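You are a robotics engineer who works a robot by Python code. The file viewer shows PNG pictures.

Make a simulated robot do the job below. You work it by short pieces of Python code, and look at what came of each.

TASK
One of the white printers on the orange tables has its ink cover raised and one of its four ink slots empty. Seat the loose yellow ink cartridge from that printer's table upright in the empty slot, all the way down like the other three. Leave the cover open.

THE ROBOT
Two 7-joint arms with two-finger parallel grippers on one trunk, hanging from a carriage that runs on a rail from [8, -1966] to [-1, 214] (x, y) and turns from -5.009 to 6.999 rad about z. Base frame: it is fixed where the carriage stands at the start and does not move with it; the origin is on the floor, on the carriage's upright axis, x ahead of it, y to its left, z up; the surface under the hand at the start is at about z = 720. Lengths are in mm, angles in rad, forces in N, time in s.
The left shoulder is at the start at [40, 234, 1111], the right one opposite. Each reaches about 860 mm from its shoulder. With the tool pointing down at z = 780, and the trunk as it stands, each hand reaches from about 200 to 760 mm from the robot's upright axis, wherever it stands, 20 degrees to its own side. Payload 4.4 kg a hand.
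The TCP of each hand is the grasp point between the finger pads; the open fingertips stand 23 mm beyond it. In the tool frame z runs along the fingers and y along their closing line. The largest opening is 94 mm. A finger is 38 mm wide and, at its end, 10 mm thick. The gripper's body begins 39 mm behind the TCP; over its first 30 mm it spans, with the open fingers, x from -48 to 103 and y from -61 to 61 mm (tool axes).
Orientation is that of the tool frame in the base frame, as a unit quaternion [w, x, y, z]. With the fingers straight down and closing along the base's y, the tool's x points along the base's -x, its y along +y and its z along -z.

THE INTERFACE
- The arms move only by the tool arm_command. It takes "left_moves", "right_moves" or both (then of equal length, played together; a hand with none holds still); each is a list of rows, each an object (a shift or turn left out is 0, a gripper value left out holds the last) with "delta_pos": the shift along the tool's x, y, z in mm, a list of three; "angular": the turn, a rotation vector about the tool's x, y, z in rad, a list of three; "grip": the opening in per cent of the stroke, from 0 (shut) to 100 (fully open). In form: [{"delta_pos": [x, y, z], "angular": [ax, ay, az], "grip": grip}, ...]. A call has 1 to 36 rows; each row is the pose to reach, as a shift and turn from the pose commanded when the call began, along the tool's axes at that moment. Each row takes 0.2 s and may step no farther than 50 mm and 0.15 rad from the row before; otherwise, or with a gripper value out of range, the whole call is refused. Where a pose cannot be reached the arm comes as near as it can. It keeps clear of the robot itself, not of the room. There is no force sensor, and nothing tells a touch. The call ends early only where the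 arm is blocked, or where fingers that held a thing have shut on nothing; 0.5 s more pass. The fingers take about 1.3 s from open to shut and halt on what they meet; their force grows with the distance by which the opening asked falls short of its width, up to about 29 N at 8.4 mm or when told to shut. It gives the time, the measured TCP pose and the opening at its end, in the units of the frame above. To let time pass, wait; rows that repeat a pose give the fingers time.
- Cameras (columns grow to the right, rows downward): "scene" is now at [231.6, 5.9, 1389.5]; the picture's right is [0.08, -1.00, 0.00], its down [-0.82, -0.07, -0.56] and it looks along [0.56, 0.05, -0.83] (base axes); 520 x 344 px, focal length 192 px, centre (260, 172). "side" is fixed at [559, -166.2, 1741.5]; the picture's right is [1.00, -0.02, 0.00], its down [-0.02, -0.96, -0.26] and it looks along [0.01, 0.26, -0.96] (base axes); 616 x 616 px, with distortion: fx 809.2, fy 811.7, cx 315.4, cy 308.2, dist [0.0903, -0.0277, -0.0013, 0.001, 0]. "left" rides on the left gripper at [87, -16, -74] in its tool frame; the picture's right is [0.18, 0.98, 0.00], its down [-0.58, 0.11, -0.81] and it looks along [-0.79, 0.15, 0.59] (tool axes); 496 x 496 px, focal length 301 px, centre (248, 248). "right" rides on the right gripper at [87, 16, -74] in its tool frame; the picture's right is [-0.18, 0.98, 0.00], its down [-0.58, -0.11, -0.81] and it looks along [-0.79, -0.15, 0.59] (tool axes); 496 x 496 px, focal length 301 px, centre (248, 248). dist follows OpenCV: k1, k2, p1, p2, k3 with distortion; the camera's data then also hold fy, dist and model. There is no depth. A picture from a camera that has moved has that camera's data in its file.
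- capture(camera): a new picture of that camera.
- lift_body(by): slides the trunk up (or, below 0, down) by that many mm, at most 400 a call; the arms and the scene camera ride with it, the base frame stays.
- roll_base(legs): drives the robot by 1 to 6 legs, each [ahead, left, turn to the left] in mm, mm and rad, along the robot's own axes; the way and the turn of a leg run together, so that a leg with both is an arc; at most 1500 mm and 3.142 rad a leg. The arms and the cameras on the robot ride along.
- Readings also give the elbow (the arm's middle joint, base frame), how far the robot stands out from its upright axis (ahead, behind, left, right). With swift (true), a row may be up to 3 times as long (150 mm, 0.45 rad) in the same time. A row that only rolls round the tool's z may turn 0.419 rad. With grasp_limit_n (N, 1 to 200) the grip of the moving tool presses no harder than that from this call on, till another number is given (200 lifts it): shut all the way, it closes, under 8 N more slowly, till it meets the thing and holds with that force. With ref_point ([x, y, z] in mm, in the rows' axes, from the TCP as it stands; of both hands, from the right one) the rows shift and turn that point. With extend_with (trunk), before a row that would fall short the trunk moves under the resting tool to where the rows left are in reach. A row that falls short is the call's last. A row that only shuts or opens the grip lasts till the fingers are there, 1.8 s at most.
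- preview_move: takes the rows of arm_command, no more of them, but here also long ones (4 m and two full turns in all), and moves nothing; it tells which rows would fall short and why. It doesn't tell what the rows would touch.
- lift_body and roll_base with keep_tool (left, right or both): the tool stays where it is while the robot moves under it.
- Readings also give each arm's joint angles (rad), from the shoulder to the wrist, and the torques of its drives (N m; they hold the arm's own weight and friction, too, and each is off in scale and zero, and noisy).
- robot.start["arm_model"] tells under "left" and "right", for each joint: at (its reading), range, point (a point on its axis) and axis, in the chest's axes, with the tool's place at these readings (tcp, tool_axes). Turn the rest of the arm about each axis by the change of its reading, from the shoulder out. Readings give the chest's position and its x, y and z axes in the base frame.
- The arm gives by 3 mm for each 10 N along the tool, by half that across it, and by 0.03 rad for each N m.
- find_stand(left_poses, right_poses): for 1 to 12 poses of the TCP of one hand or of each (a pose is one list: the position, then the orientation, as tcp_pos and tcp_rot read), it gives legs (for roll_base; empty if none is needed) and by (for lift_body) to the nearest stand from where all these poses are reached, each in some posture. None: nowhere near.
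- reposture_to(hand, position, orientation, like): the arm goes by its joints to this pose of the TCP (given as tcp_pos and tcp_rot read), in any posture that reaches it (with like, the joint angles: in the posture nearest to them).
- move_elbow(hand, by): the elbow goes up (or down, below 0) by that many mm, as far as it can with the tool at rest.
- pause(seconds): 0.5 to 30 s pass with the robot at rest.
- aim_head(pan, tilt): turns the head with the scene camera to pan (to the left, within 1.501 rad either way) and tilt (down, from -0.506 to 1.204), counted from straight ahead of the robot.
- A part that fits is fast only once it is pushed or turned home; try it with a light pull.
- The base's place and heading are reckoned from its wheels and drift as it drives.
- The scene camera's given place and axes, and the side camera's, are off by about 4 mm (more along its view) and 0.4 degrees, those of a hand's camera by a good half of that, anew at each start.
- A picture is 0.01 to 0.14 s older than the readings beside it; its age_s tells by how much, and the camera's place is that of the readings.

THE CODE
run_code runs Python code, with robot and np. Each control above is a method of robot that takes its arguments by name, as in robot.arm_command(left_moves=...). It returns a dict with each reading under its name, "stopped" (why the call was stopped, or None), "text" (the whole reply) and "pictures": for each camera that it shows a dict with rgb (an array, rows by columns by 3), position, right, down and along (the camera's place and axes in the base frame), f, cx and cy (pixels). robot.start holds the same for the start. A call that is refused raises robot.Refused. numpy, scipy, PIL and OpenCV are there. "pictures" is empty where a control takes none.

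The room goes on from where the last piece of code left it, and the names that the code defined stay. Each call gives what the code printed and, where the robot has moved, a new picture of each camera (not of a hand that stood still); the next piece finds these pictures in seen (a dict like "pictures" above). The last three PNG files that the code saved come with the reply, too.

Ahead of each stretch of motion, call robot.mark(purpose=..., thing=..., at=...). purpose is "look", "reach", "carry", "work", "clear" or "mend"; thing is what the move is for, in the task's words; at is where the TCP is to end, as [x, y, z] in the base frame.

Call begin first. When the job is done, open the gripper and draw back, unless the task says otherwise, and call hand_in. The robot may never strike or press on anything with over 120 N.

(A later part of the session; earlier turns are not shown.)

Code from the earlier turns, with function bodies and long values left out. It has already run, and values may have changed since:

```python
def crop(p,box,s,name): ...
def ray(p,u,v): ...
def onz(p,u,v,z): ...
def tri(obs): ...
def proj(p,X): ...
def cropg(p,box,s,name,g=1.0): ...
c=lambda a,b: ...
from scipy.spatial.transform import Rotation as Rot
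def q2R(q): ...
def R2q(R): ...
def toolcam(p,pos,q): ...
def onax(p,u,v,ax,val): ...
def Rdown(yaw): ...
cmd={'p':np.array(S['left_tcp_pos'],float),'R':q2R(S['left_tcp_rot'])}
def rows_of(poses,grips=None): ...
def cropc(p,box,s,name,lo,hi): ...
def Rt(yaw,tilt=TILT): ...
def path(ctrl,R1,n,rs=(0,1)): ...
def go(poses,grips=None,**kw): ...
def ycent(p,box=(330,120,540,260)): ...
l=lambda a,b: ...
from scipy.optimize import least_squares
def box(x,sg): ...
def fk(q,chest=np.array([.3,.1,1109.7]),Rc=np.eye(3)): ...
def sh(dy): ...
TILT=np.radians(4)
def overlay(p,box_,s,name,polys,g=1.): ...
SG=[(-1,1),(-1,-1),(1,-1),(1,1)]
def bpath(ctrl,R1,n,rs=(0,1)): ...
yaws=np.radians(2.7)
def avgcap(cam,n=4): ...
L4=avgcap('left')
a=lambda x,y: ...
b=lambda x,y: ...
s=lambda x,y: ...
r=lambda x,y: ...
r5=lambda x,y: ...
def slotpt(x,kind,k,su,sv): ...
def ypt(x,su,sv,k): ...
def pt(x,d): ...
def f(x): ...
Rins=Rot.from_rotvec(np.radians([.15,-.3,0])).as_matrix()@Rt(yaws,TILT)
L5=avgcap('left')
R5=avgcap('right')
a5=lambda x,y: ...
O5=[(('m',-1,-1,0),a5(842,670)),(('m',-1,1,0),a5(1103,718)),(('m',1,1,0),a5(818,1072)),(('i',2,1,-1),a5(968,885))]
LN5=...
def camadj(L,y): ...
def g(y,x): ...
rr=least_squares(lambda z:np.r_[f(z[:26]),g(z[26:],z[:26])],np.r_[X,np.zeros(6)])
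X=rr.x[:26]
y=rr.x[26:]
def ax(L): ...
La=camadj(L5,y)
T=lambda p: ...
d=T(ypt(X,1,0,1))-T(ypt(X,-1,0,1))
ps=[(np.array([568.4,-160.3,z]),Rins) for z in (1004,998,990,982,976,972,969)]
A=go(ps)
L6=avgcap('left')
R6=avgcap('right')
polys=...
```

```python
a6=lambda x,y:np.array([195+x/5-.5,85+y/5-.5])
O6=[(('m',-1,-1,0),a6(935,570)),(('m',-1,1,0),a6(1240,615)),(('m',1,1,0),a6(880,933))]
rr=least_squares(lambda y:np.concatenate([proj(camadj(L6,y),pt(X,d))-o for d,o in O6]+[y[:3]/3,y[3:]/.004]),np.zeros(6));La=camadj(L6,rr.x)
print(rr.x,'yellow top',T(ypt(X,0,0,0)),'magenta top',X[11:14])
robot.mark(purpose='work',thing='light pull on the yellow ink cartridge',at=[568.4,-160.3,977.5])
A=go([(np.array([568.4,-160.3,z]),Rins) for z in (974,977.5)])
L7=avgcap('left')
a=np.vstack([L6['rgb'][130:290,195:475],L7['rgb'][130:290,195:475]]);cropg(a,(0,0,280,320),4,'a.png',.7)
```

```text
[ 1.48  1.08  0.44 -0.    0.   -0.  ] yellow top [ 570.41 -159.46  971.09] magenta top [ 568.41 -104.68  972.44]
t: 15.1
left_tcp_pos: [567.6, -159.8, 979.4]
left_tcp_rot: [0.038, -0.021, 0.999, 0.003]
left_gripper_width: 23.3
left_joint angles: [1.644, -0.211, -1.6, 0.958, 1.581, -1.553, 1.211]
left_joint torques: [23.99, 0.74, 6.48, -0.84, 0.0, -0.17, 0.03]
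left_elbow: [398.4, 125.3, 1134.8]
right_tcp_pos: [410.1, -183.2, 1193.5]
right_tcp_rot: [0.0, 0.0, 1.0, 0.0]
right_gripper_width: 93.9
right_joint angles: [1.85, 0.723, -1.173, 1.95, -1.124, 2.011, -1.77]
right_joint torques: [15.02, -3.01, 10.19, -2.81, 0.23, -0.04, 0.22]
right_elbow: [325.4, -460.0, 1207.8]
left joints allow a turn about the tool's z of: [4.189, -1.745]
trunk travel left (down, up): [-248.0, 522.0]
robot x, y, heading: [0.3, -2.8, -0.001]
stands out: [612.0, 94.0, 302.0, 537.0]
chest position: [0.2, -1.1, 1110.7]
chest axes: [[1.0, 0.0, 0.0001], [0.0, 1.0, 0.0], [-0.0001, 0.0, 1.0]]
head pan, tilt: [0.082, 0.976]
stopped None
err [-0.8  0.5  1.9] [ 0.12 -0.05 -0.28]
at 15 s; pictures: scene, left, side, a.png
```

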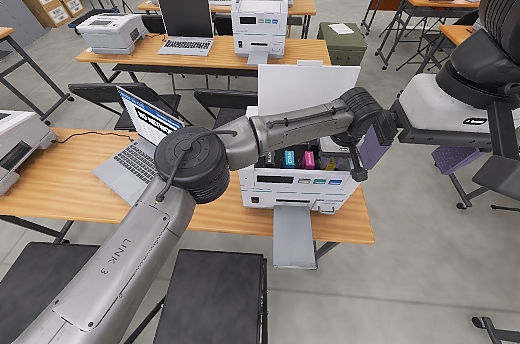

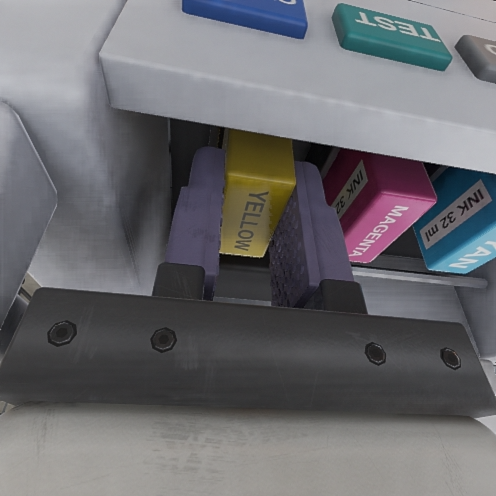

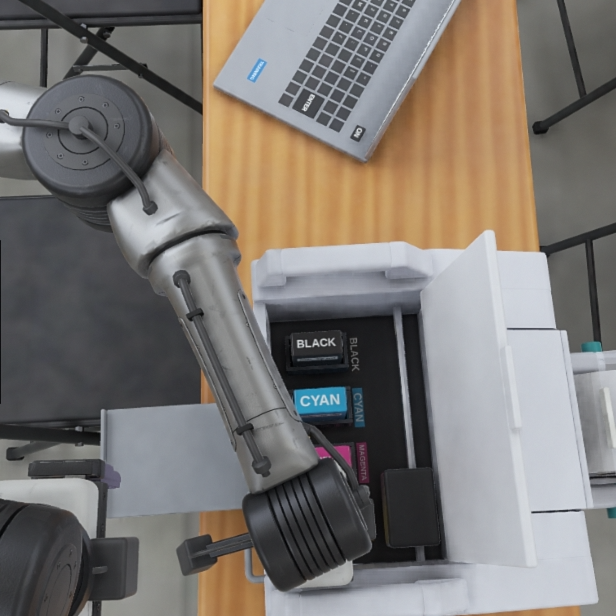

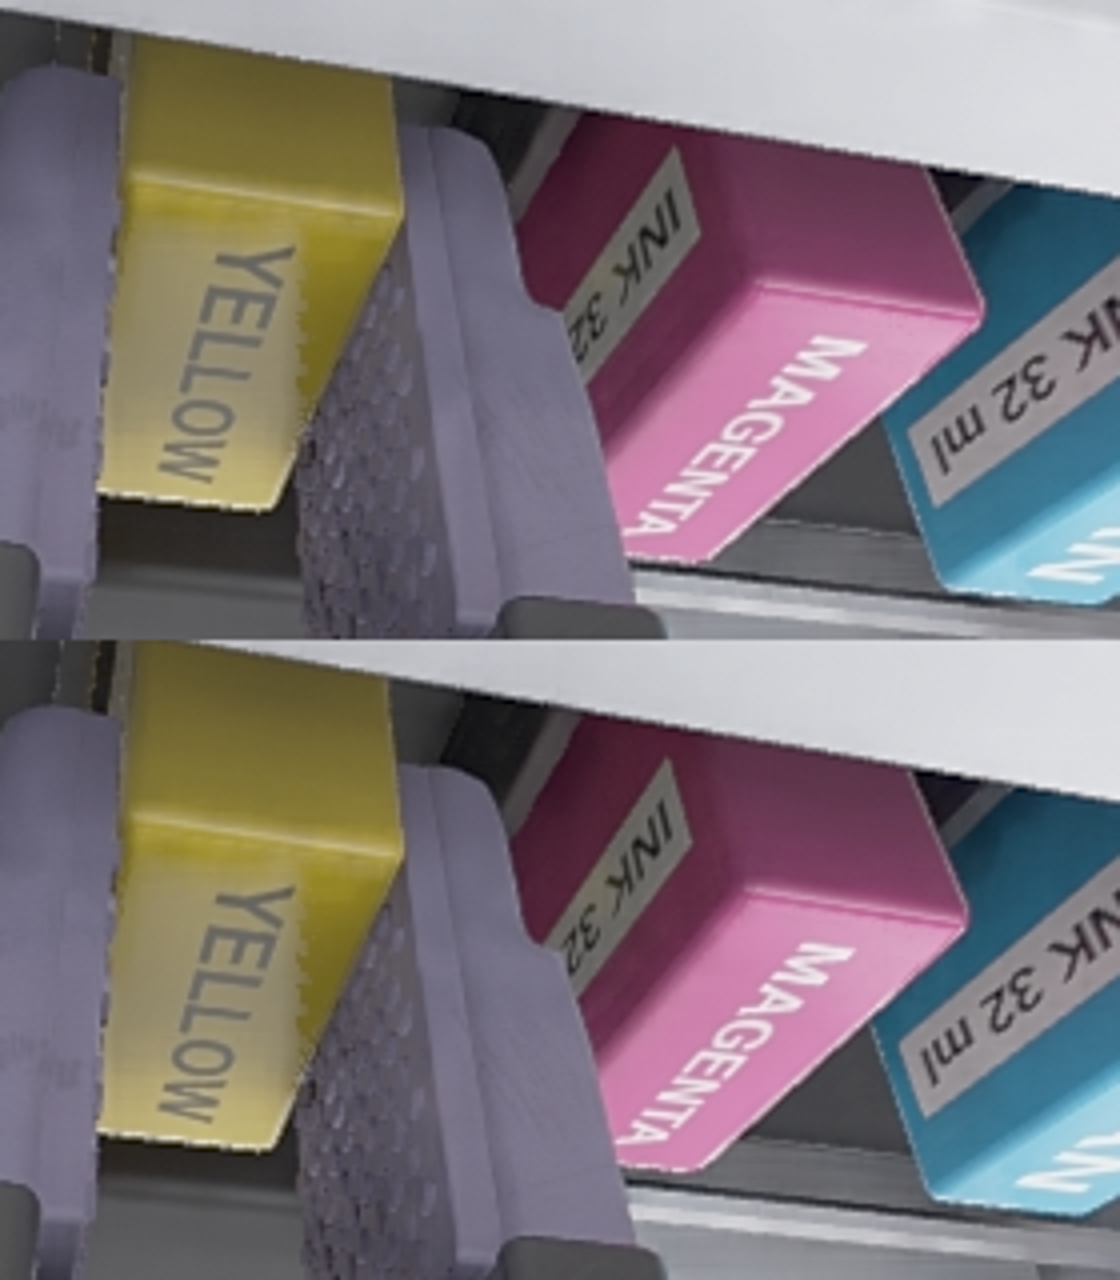

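```python
robot.mark(purpose='work',thing='press the yellow ink cartridge home',at=[568.4,-160.5,974])
A=go([(np.array([568.4,-160.5,z]),Rins) for z in (973,968,964.5)])
L8=avgcap('left')
a=np.vstack([L6['rgb'][130:290,195:475],L8['rgb'][130:290,195:475]]);cropg(a,(0,0,280,320),4,'a.png',.7)
```

```text
t: 15.8
left_tcp_pos: [567.1, -159.9, 974.9]
left_tcp_rot: [0.035, -0.022, 0.999, 0.003]
left_gripper_width: 23.3
left_joint angles: [1.634, -0.211, -1.599, 0.955, 1.58, -1.553, 1.21]
left_joint torques: [13.97, -0.39, 1.48, -1.42, -0.61, 0.52, 0.07]
left_elbow: [398.6, 121.9, 1132.7]
right_tcp_pos: [410.5, -183.2, 1194.5]
right_tcp_rot: [0.001, 0.0, 1.0, 0.0]
right_gripper_width: 93.9
right_joint angles: [1.848, 0.724, -1.173, 1.951, -1.124, 2.011, -1.77]
right_joint torques: [14.44, -1.82, 9.34, -1.66, 0.05, -0.06, 0.23]
right_elbow: [325.4, -460.0, 1207.8]
left joints allow a turn about the tool's z of: [4.189, -1.745]
trunk travel left (down, up): [-248.0, 522.0]
robot x, y, heading: [0.3, -2.8, -0.001]
stands out: [613.0, 94.0, 302.0, 537.0]
chest position: [0.4, -1.3, 1111.5]
chest axes: [[1.0, 0.0001, 0.0006], [-0.0001, 1.0, -0.0001], [-0.0006, 0.0001, 1.0]]
head pan, tilt: [0.082, 0.976]
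stopped None
err [-1.3  0.6 10.4] [ 0.11  0.29 -0.17]
at 16 s; pictures: scene, left, side, a.png
```

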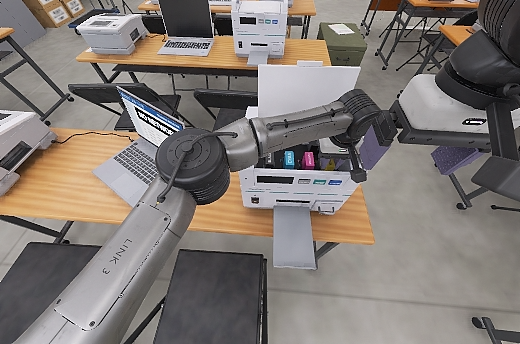

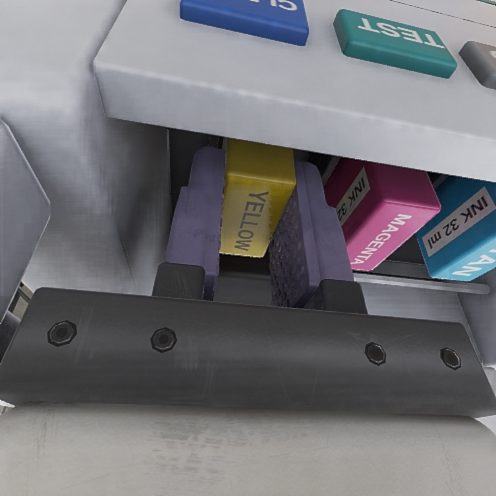

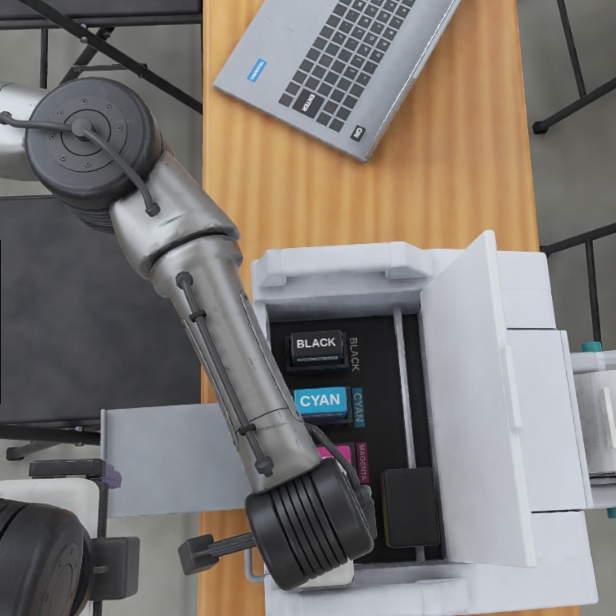

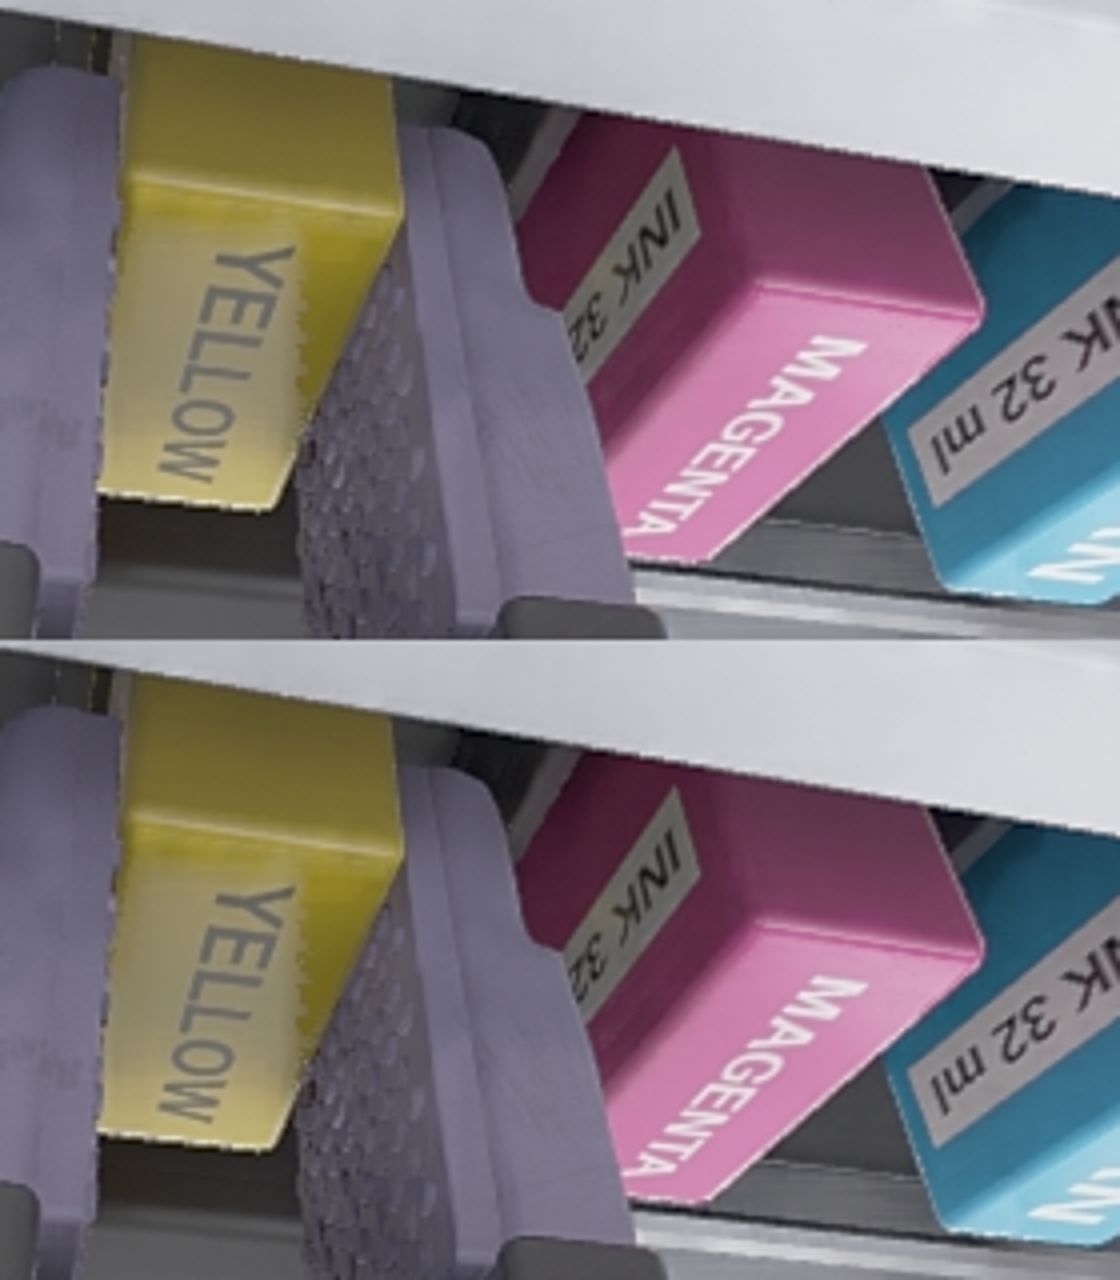

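```python
end=[525,20,1110]
robot.mark(purpose='clear',thing='yellow ink cartridge',at=end)
p0=np.array([568.2,-160.5,973.])
keep=dict(cmd);cmd['p']=p0
up=bpath([[568,-160,1030],[567,-152,1095],[555,-70,1110],end],Rins,10);cmd.update(keep)
ps=[(p0,Rins),(p0,Rins)]+up;gr=[None,39]+[39]*4+[50,62,75,88,100,100]
for (p,R),g_ in zip(ps,gr): print(p,g_)
pv=robot.preview_move(left_moves=rows_of(ps,gr))['text'];print(pv)
if 'every row' in pv: A=go(ps,gr)
```

```text
[ 568.2 -160.5  973. ] None
[ 568.2 -160.5  973. ] 39
[ 568.15 -160.34  984.6 ] 39
[ 567.99 -159.47 1007.79] 39
[ 567.35 -155.11 1042.28] 39
[ 565.19 -140.01 1075.75] 39
[ 560.48 -109.98 1096.32] 50
[ 552.91  -74.75 1104.95] 62
[ 543.41  -39.05 1108.5 ] 75
[ 534.52   -9.44 1109.69] 88
[ 528.23   10.21 1109.97] 100
[ 525.   20. 1110.] 100
every row is in reach
t: 19.0
left_tcp_pos: [524.8, 20.3, 1112.1]
left_tcp_rot: [0.039, -0.023, 0.999, 0.003]
left_gripper_width: 94.0
left_joint angles: [1.827, 0.304, -1.468, 1.557, 1.742, -1.735, 1.319]
left_joint torques: [21.69, -0.42, 7.69, -2.61, -0.1, -0.12, 0.02]
left_elbow: [395.5, 316.0, 1207.3]
right_tcp_pos: [409.9, -183.3, 1193.2]
right_tcp_rot: [0.0, 0.0, 1.0, 0.0]
right_gripper_width: 93.9
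right_joint angles: [1.847, 0.724, -1.173, 1.953, -1.126, 2.009, -1.77]
right_joint torques: [15.31, -2.36, 9.5, -2.37, 0.2, 0.04, 0.28]
right_elbow: [325.4, -460.0, 1207.8]
left joints allow a turn about the tool's z of: [4.189, -1.745]
trunk travel left (down, up): [-248.0, 522.0]
robot x, y, heading: [0.3, -2.8, -0.001]
stands out: [569.0, 94.0, 384.0, 537.0]
chest position: [0.5, -1.5, 1111.4]
chest axes: [[1.0, 0.0, -0.0001], [0.0, 1.0, 0.0002], [0.0001, -0.0002, 1.0]]
head pan, tilt: [0.082, 0.976]
stopped None
err [-0.2  0.3  2.1] [ 0.11 -0.17 -0.05]
at 19 s; pictures: scene, left, side
```

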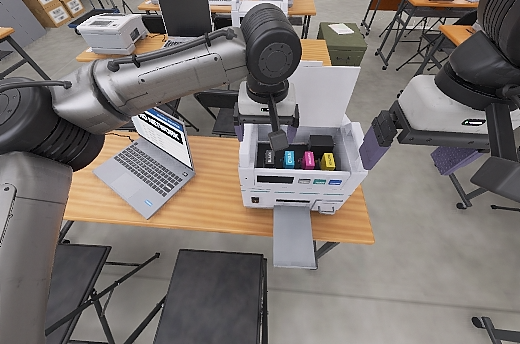

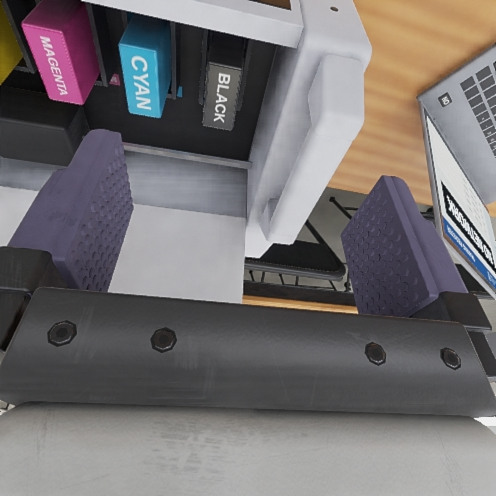

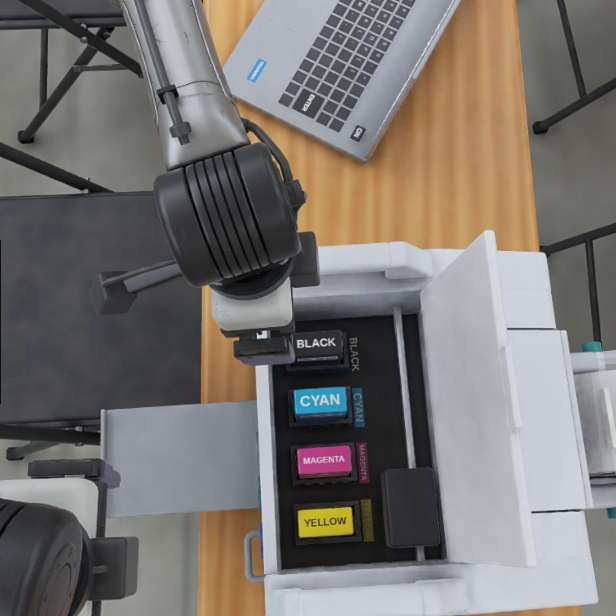

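```python
R9=avgcap('right');S9=avgcap('side')
cropg(R9,(255,120,365,200),10,'a.png',.7);cropg(S9,(280,435,390,555),9,'b.png',.7)
```

```text
at 19 s; pictures: a.png, b.png
```

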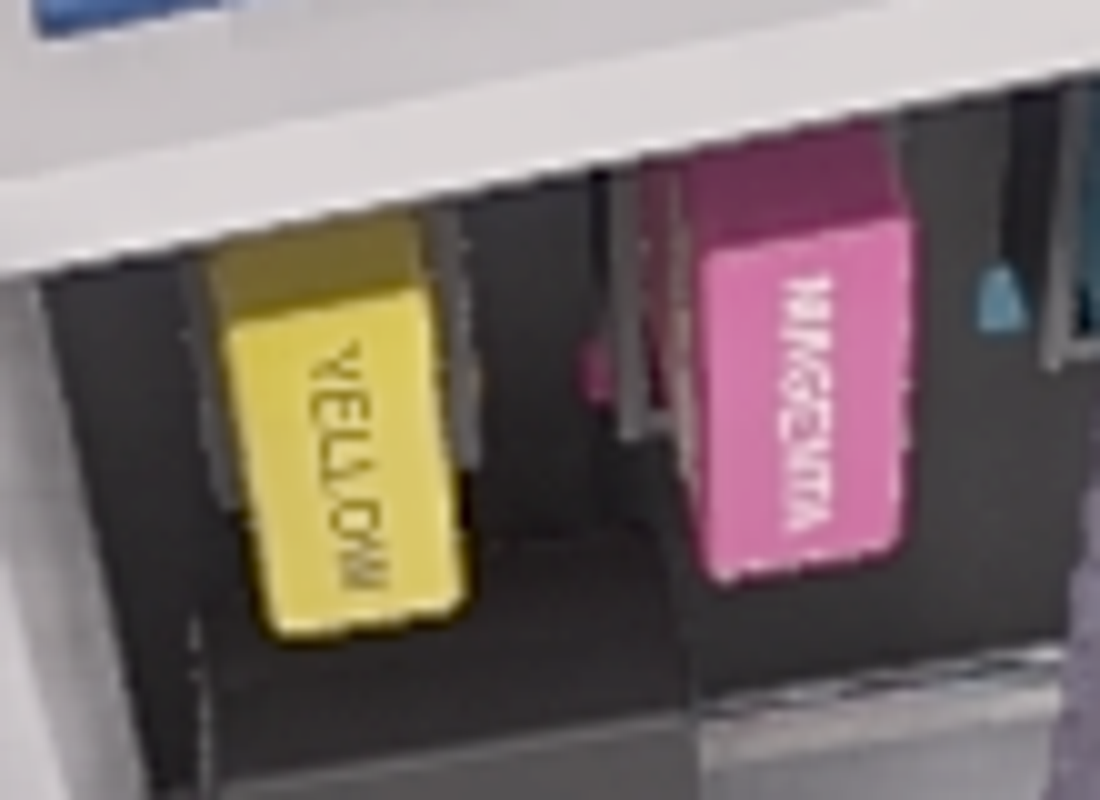

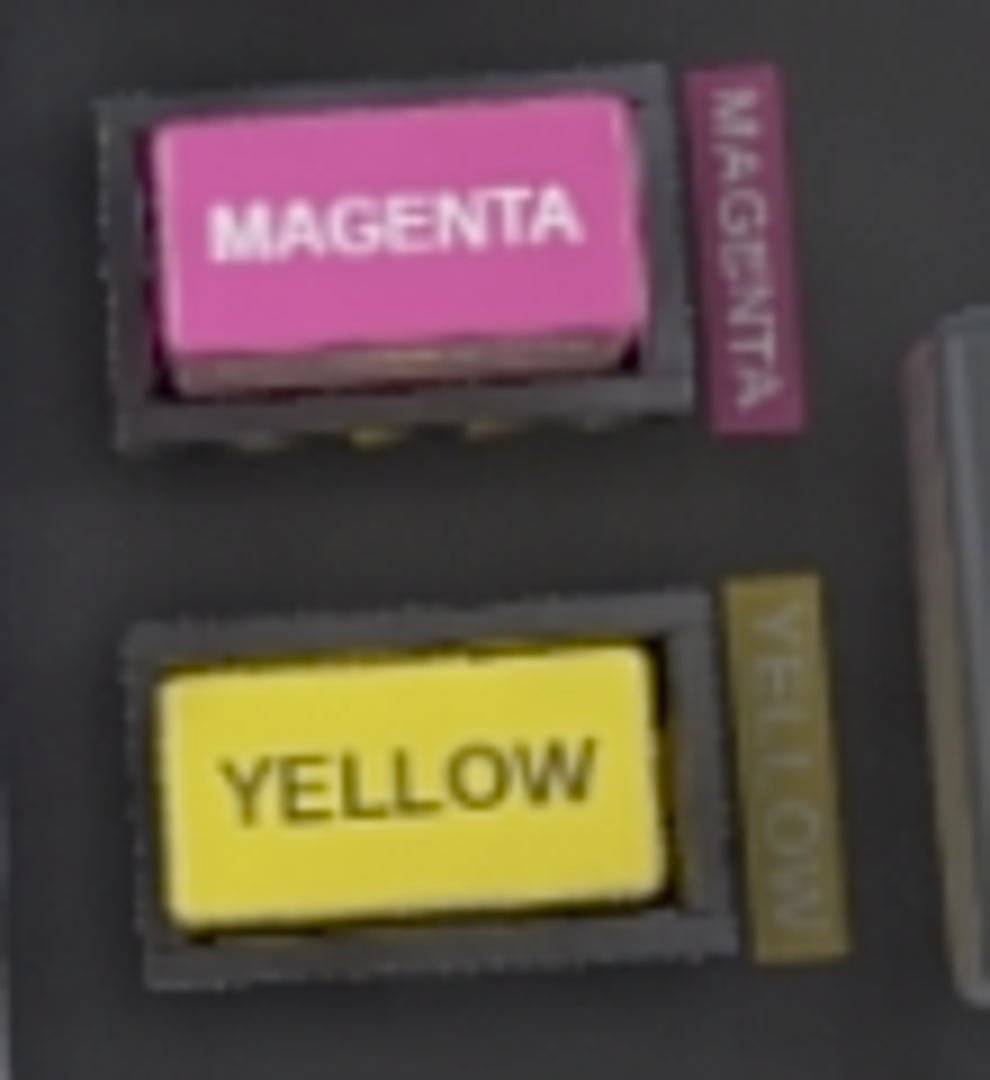

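```python
s=lambda a,b:(S9,280+a/9-.5,435+b/9-.5)
r=lambda a,b:(R9,255+a/10-.5,120+b/10-.5)
Y=np.array([tri(o)[0] for o in [(s(160,678),r(425,285)),(s(175,928),r(226,325)),(s(648,643),r(468,608)),(s(668,893),r(275,640))]])
Mg=np.array([tri(o)[0] for o in [(s(155,122),r(913,212)),(s(172,358),r(706,255)),(s(630,92),r(903,550)),(s(648,328),r(708,584))]])
print(Y,Y.mean(0));print(Mg,Mg.mean(0))
```

```text
[[ 542.61 -149.61  963.94]
 [ 543.66 -173.59  964.24]
 [ 593.08 -147.02  963.67]
 [ 594.13 -171.91  963.48]] [ 568.37 -160.53  963.83]
[[ 543.34  -93.66  963.33]
 [ 544.54 -117.46  963.81]
 [ 593.48  -91.55  963.66]
 [ 594.38 -115.91  963.96]] [ 568.94 -104.65  963.69]
at 19 s; pictures: none, as the robot has not moved
```

Request:
hand_in()

```text
Handed in.
```

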